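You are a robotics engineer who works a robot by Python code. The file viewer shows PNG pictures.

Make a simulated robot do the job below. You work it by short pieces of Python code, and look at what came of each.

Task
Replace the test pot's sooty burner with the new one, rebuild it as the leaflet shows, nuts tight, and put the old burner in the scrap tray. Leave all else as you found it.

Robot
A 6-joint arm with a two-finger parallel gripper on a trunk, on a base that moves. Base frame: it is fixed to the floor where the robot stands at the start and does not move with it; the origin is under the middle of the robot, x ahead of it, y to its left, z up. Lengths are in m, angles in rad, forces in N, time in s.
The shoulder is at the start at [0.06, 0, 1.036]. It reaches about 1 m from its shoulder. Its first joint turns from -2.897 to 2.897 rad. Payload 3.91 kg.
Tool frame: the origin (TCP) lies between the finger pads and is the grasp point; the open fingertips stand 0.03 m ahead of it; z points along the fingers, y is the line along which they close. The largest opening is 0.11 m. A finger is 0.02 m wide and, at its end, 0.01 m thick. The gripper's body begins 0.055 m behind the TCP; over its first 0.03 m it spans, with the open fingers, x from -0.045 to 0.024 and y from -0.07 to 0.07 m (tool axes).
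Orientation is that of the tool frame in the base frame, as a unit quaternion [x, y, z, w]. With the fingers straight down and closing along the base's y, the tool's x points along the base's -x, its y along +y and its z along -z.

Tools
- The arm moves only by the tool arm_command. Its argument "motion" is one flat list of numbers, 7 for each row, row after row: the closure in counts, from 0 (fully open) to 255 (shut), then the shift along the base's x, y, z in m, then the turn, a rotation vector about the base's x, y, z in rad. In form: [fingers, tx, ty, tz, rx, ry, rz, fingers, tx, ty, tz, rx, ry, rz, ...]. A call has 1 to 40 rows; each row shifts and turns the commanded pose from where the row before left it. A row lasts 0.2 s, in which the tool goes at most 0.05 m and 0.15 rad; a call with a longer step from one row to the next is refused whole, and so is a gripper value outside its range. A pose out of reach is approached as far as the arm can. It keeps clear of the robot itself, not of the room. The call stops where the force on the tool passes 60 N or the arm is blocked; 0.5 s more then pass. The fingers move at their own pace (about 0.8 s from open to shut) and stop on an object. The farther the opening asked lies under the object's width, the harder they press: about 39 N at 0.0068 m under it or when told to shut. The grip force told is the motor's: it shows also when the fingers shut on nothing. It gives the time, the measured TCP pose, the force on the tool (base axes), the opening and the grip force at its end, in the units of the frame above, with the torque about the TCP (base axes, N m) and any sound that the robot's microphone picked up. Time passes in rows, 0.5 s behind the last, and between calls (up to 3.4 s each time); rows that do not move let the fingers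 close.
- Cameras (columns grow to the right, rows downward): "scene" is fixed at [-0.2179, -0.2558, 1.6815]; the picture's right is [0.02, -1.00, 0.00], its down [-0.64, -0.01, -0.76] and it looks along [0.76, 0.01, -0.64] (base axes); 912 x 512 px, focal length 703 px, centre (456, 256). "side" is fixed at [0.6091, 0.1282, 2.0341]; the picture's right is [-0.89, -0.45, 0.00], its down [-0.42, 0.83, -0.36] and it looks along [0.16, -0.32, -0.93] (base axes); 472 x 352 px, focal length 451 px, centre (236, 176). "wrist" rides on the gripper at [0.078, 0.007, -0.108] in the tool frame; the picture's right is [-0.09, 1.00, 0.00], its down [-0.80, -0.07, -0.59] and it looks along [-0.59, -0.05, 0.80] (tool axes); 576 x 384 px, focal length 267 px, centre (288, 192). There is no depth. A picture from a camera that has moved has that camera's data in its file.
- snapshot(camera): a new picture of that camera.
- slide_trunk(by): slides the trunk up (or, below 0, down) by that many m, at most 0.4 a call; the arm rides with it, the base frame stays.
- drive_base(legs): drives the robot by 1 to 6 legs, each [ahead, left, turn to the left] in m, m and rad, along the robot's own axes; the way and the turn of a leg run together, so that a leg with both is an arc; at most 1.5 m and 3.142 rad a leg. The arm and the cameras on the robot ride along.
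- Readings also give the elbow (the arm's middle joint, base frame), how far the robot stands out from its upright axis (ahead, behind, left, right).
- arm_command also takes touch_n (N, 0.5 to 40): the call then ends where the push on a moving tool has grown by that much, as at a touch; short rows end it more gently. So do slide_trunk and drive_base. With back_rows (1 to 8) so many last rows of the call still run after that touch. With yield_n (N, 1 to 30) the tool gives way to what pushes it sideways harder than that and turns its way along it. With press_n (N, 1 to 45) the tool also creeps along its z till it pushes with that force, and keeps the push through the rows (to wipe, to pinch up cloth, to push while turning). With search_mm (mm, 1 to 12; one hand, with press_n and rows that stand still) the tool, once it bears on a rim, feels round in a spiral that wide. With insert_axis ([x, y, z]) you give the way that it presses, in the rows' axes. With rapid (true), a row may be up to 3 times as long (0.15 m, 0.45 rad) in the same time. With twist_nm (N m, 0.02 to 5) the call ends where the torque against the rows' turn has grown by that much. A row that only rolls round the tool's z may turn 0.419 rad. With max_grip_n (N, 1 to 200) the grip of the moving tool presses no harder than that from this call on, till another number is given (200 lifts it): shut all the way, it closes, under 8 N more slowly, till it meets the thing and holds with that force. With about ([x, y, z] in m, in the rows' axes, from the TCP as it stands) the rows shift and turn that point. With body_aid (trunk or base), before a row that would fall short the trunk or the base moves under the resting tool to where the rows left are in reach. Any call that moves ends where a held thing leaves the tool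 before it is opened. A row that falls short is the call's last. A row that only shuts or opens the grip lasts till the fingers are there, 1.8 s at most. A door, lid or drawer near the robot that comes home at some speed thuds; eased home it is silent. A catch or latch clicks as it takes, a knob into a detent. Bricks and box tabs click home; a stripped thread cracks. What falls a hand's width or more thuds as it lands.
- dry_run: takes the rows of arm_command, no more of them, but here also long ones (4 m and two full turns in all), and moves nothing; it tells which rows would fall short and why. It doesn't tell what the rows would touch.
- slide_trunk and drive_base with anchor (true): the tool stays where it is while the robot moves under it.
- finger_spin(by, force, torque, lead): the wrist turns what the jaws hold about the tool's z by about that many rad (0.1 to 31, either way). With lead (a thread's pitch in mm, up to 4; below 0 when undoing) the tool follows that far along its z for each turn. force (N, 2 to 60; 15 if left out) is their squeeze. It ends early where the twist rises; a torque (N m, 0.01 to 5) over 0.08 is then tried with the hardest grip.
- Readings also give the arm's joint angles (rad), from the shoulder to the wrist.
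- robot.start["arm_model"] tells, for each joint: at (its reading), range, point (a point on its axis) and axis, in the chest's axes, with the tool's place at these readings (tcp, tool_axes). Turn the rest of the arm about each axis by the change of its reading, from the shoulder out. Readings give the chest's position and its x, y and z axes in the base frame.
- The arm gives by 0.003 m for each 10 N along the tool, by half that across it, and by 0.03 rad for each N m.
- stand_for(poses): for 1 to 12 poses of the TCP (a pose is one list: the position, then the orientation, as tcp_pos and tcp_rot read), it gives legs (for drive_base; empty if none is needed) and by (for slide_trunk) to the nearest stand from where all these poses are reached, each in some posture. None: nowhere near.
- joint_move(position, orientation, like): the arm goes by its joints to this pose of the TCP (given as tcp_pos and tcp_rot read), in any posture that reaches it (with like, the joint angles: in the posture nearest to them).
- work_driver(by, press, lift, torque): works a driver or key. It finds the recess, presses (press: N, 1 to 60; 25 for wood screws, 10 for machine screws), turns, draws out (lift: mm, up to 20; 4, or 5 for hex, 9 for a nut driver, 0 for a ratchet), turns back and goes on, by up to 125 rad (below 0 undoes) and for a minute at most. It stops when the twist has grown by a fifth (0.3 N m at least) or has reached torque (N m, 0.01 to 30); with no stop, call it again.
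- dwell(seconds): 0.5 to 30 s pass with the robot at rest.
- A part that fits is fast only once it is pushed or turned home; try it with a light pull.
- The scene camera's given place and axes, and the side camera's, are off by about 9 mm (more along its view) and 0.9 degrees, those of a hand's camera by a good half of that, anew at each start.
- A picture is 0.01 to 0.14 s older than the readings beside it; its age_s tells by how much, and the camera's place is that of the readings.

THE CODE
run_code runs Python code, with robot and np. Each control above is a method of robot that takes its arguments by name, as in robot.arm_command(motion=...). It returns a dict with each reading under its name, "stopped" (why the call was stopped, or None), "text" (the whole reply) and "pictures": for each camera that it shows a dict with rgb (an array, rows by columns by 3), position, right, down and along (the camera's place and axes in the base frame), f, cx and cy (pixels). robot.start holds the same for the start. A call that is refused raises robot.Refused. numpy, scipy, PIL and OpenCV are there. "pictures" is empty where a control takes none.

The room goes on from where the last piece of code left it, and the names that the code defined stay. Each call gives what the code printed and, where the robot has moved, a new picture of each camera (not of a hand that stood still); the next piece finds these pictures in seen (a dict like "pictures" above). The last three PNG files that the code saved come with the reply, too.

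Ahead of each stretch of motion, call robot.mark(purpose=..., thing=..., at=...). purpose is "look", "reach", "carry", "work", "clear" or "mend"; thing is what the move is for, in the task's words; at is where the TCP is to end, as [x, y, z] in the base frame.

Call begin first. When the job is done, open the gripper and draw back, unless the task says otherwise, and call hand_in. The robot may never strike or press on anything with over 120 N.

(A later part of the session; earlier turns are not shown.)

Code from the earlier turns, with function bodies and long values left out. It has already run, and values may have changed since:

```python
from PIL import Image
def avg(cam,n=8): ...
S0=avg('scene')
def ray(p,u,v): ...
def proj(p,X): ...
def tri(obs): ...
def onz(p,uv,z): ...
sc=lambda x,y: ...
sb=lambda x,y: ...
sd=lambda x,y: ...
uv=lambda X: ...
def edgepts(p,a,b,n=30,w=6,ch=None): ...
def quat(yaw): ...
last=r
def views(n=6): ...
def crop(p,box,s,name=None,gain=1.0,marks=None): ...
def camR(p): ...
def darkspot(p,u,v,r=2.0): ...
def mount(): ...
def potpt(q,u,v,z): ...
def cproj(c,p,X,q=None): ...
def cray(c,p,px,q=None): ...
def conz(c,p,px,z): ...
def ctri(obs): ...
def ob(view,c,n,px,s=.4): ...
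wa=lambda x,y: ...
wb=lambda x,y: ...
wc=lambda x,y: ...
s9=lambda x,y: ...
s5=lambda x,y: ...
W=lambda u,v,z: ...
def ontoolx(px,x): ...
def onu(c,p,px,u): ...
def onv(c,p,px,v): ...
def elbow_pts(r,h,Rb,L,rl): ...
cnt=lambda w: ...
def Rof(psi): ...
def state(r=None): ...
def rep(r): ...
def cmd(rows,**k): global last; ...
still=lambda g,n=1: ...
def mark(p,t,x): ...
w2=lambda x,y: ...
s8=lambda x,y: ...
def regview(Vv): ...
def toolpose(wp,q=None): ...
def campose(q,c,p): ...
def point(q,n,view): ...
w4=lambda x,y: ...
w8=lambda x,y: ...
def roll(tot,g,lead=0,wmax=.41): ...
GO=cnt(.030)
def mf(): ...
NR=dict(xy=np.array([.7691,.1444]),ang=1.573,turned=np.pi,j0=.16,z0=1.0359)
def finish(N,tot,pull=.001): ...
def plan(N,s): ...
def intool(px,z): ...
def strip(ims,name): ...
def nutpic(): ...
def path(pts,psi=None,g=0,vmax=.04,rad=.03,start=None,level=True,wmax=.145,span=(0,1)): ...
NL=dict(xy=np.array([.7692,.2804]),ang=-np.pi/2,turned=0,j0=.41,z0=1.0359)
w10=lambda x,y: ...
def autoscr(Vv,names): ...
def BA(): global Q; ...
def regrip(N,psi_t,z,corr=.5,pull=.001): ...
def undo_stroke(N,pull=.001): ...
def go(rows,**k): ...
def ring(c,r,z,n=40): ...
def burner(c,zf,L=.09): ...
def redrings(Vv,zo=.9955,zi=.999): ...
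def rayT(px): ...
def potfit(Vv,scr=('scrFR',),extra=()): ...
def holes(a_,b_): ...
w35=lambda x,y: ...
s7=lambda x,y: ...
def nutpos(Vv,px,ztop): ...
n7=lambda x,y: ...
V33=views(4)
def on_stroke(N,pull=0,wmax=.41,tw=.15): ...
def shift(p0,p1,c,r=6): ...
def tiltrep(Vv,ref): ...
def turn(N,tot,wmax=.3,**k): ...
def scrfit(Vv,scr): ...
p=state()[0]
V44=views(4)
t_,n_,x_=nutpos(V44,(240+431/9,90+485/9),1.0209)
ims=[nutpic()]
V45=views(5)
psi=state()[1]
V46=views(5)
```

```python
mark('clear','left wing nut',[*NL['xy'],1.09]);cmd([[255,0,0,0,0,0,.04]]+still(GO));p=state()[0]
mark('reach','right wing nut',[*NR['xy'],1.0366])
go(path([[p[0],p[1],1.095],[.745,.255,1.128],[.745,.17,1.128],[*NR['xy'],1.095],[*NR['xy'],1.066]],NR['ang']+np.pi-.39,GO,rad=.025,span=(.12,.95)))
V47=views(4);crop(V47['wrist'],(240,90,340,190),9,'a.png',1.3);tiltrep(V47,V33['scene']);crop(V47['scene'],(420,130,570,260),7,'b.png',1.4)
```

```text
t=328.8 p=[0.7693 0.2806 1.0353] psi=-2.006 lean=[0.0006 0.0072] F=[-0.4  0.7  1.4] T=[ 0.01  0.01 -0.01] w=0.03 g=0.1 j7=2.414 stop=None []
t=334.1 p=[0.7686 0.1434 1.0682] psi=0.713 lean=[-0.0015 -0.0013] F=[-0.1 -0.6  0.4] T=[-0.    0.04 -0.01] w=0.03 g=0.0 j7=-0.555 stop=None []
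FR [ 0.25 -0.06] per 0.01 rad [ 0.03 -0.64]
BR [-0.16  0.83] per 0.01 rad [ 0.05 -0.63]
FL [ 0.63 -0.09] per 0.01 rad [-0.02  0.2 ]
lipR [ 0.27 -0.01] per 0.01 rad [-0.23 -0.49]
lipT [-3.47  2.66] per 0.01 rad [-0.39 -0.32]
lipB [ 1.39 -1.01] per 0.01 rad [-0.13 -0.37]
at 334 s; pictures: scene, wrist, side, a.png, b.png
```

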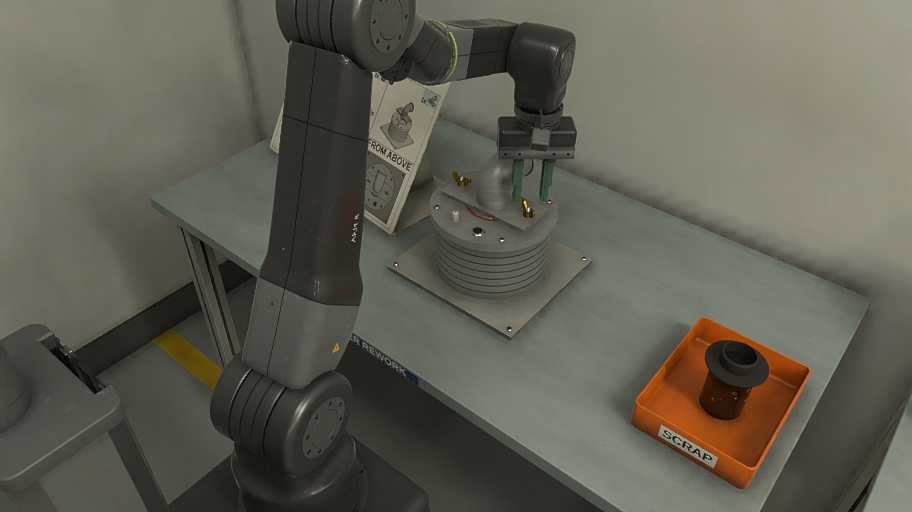

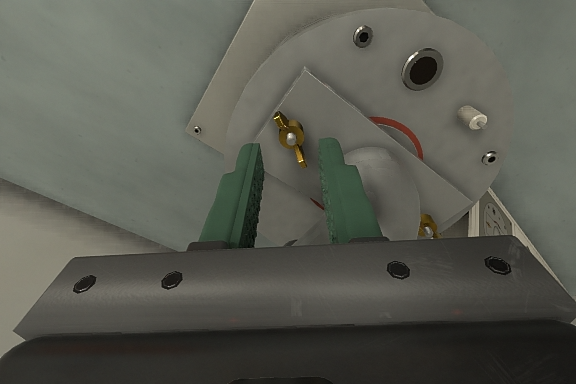

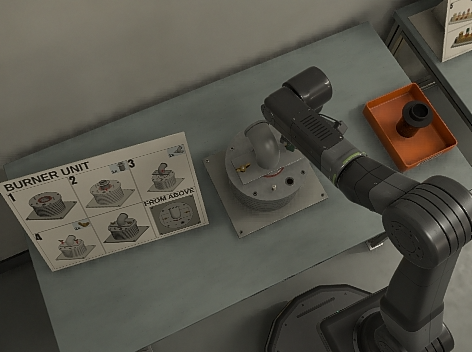

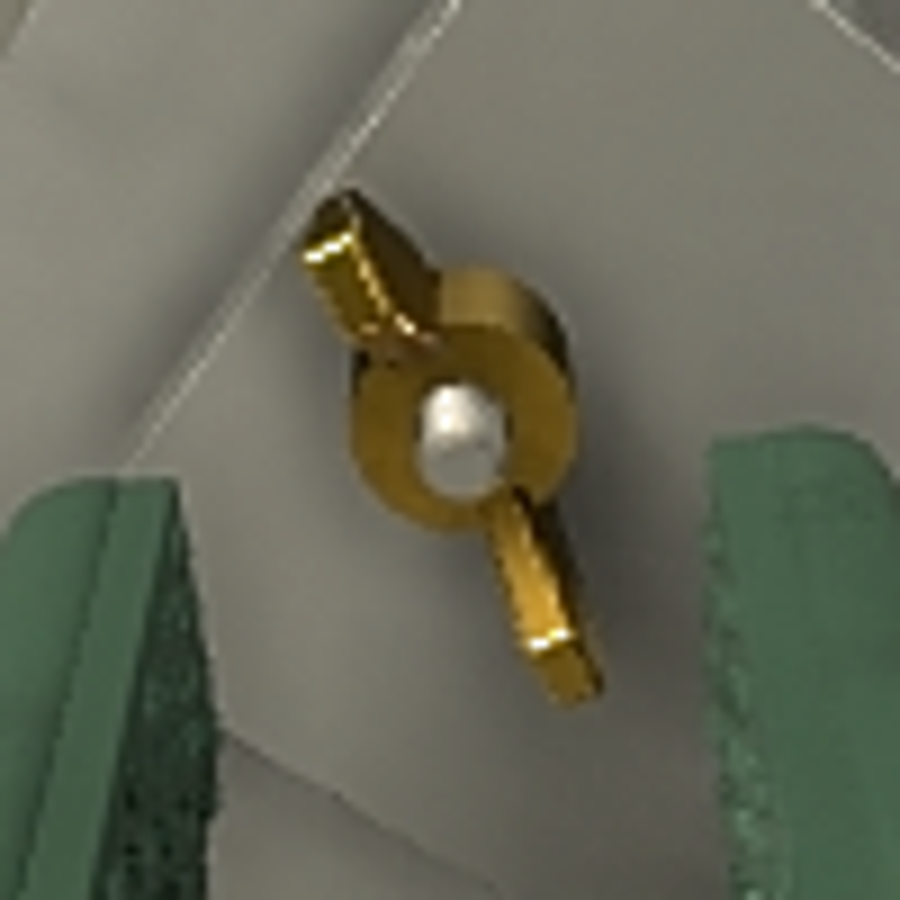

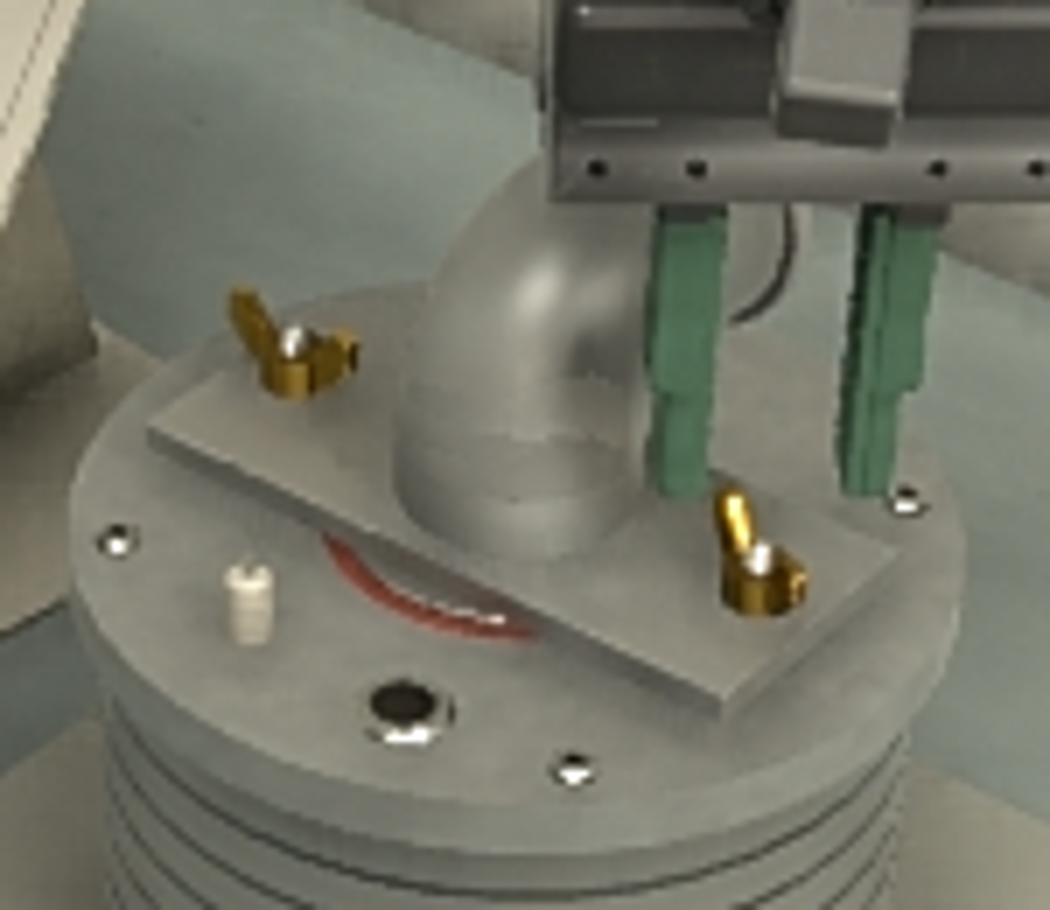

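```python
t_,n_,x_=nutpos(V47,(240+464/9,90+467/9),1.0209);print(t_,n_,x_)
cmd(path([[n_[0],n_[1],1.0366]],None,GO,vmax=.012,start=t_),touch_n=5);ims=[nutpic()]
if not last['stopped']:
    mark('work','right wing nut: tighten',[*NR['xy'],1.036])
    cmd(still(255,2));psi=state()[1]
    cmd([[255,0,0,-.00001,0,0,-.045]]*16,twist_nm=.49);ims.append(nutpic());print('turned',psi-state()[1])
V48=views(5);strip(ims+[crop(V48['scene'],(420,130,570,260),5,None,1.4)],'a.png')
```

```text
[0.769  0.1434 1.0678] [0.7681 0.1437 1.0209] [0.0005 0.0007 0.0469]
t=335.7 p=[0.768  0.1434 1.0368] psi=0.713 lean=[-0.0015 -0.0013] F=[-0.9 -0.  -0.8] T=[0.01 0.01 0.01] w=0.03 g=0.0 j7=-0.552 stop=None []
t=336.7 p=[0.7683 0.1433 1.0372] psi=0.721 lean=[-0.0013  0.0015] F=[ 3.3 -1.5 -0.3] T=[0.09 0.02 0.  ] w=0.0139 g=39.4 j7=-0.559 stop=None ['mean force: [0.38, -1.26, 0.15]']
t=337.9 p=[0.7683 0.1434 1.0372] psi=0.641 lean=[0. 0.] F=[ 2.4 -1.7 -0.9] T=[-0.13 -0.04 -0.1 ] w=0.0143 g=38.8 j7=-0.478 stop=stopped in row 3: the torque grew by the amount asked; the commanded pose is now the measured one ['stopped in row 3: the torque grew by the amount asked; the commanded pose is now the measured one']
turned 0.0799829194999071
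at 338 s; pictures: scene, wrist, side, a.png
```

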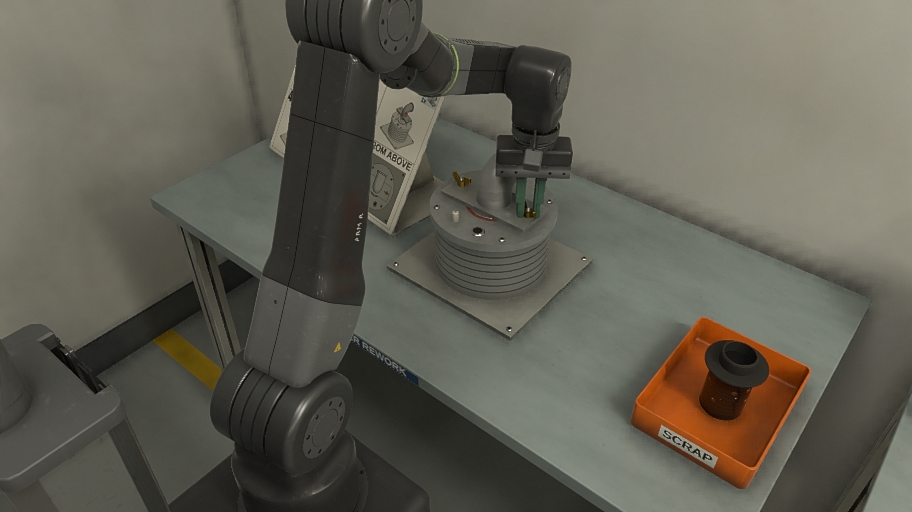

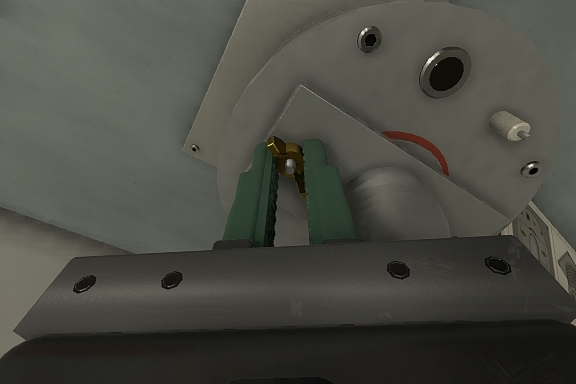

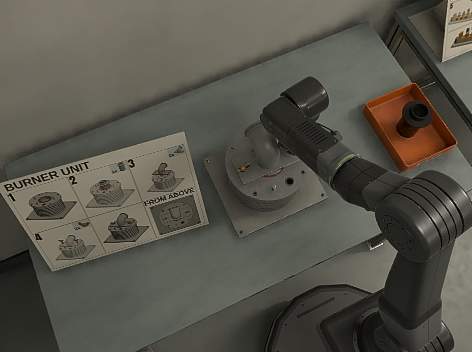

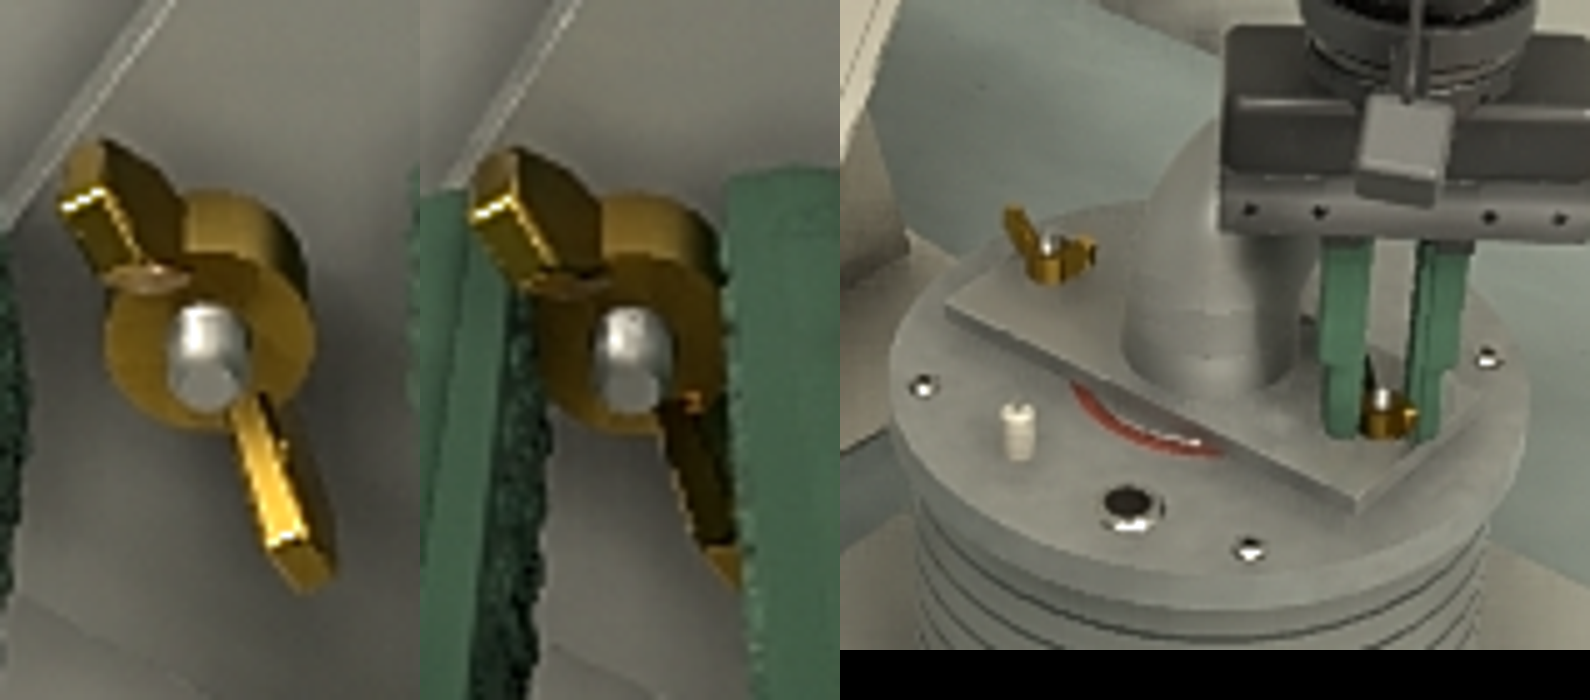

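```python
END=[.56,.15,1.16];mark('clear','right wing nut',END);cmd(still(GO));p=state()[0]
go(path([[p[0],p[1],1.11],END],0,lambda f:GO if f<.45 else 0,rad=.035,span=(.25,1)))
VF=views(6);tiltrep(VF,S0)
Image.fromarray(np.clip(np.abs(VF['scene']['rgb'].astype(int)-S0['rgb'])*3,0,255).astype(np.uint8)).save('a.png')
crop(VF['scene'],(420,130,570,260),7,'b.png',1.4);crop(VF['side'],(195,60,472,245),5,'c.png',1.4)
```

```text
t=338.7 p=[0.7693 0.1456 1.0358] psi=0.641 lean=[0. 0.] F=[-0.2  0.1 -0.3] T=[ 0.   -0.02 -0.01] w=0.03 g=0.1 j7=-0.476 stop=None ['mean force: [0.4, -1.09, -0.67]']
t=341.5 p=[0.5583 0.1497 1.1616] psi=0.005 lean=[ 0.0001 -0.0063] F=[ 0.8 -0.2  0.4] T=[ 0.02 -0.01  0.02] w=0.1103 g=0.0 j7=0.291 stop=None []
FR [ 0.83 -0.29] per 0.01 rad [ 0.03 -0.64]
BR [ 0.14 -0.33] per 0.01 rad [ 0.05 -0.63]
FL [-0.33  0.2 ] per 0.01 rad [-0.02  0.2 ]
lipR [-0.23 -0.06] per 0.01 rad [-0.23 -0.49]
lipT [-0.31 -0.05] per 0.01 rad [-0.39 -0.32]
lipB [ 0.01 -0.29] per 0.01 rad [-0.13 -0.37]
at 342 s; pictures: scene, wrist, side, a.png, b.png, c.png
```

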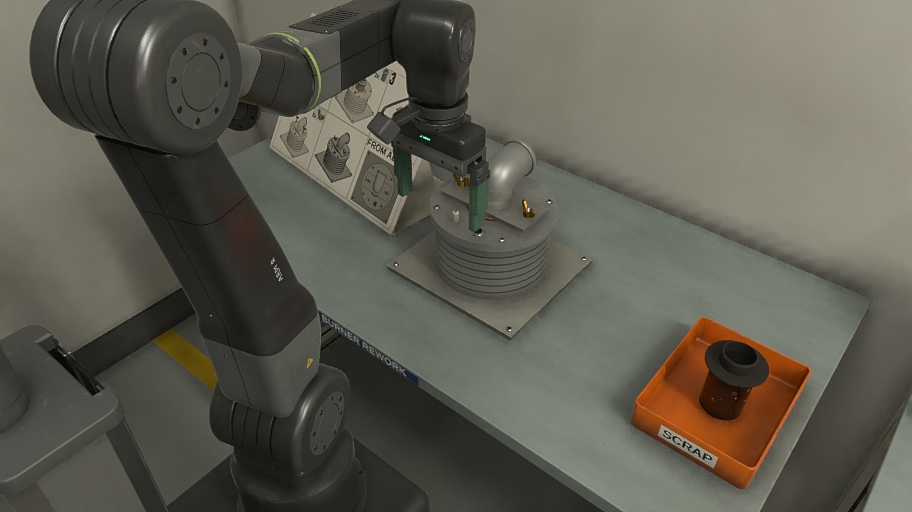

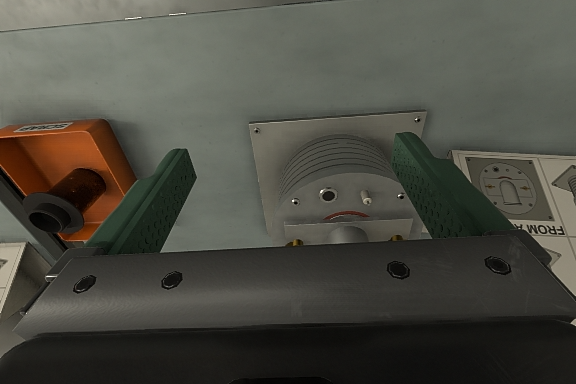

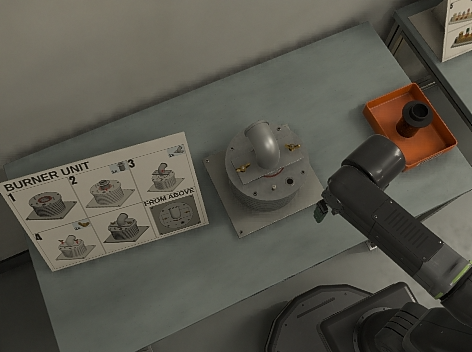

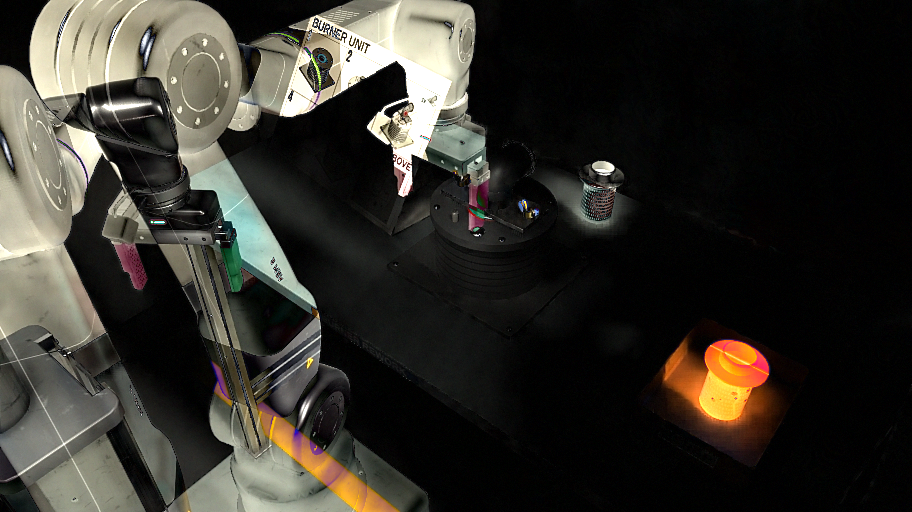

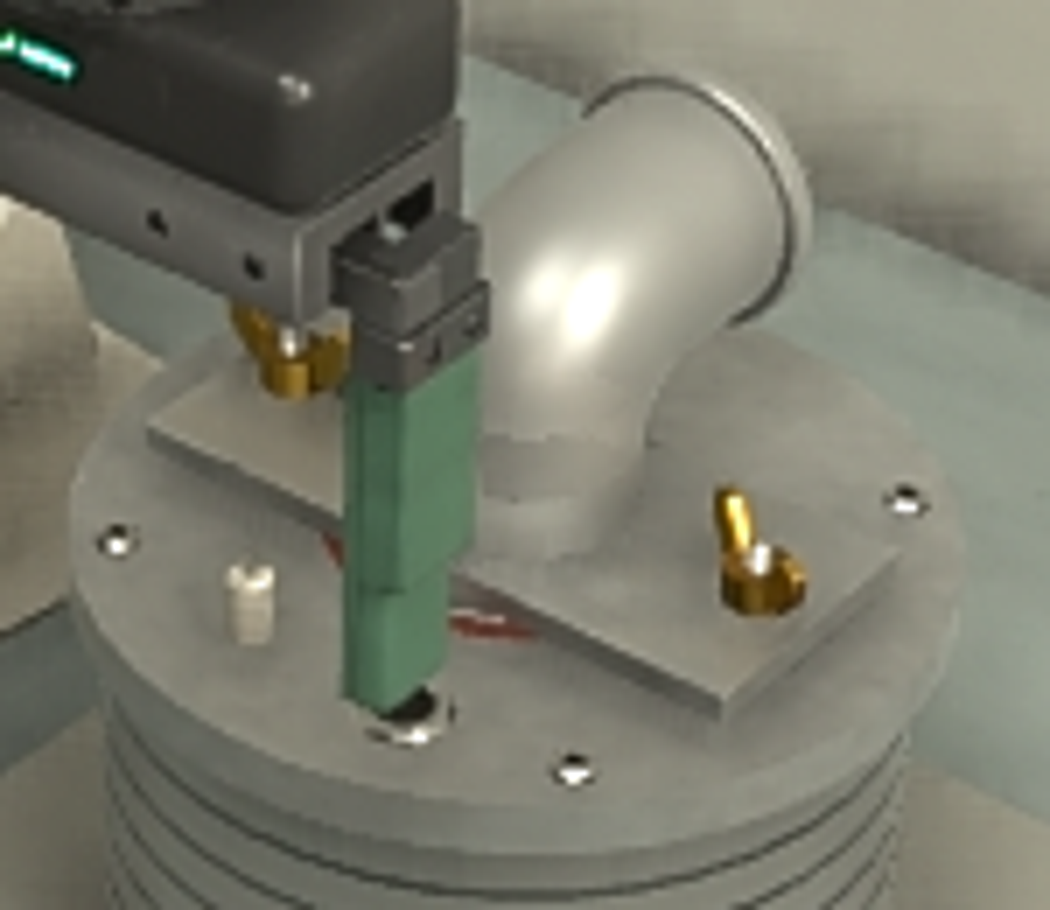

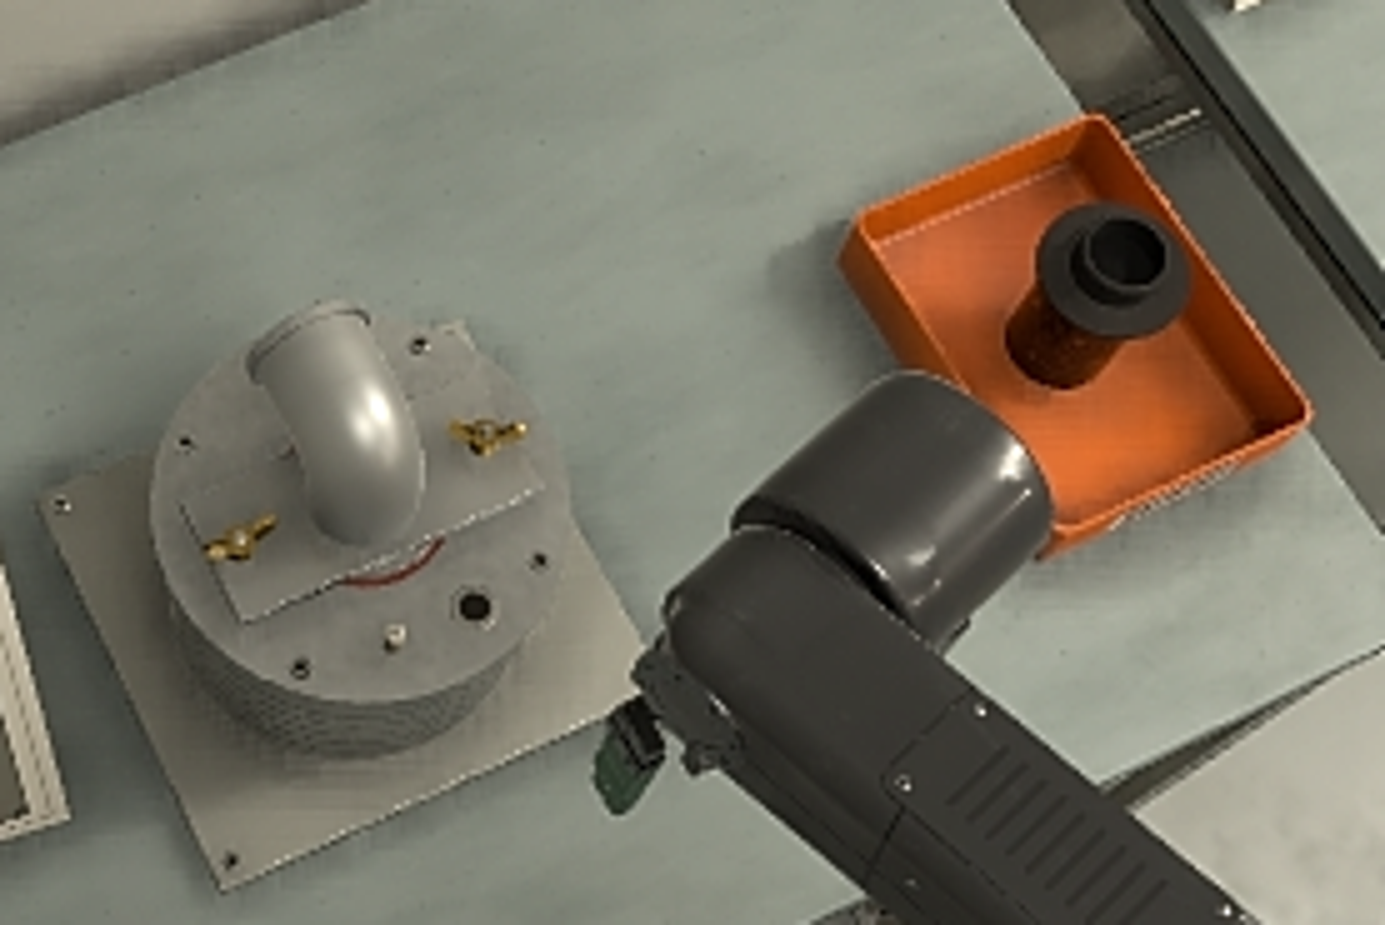

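Request:
hand_in()

```text
Handed in.
```

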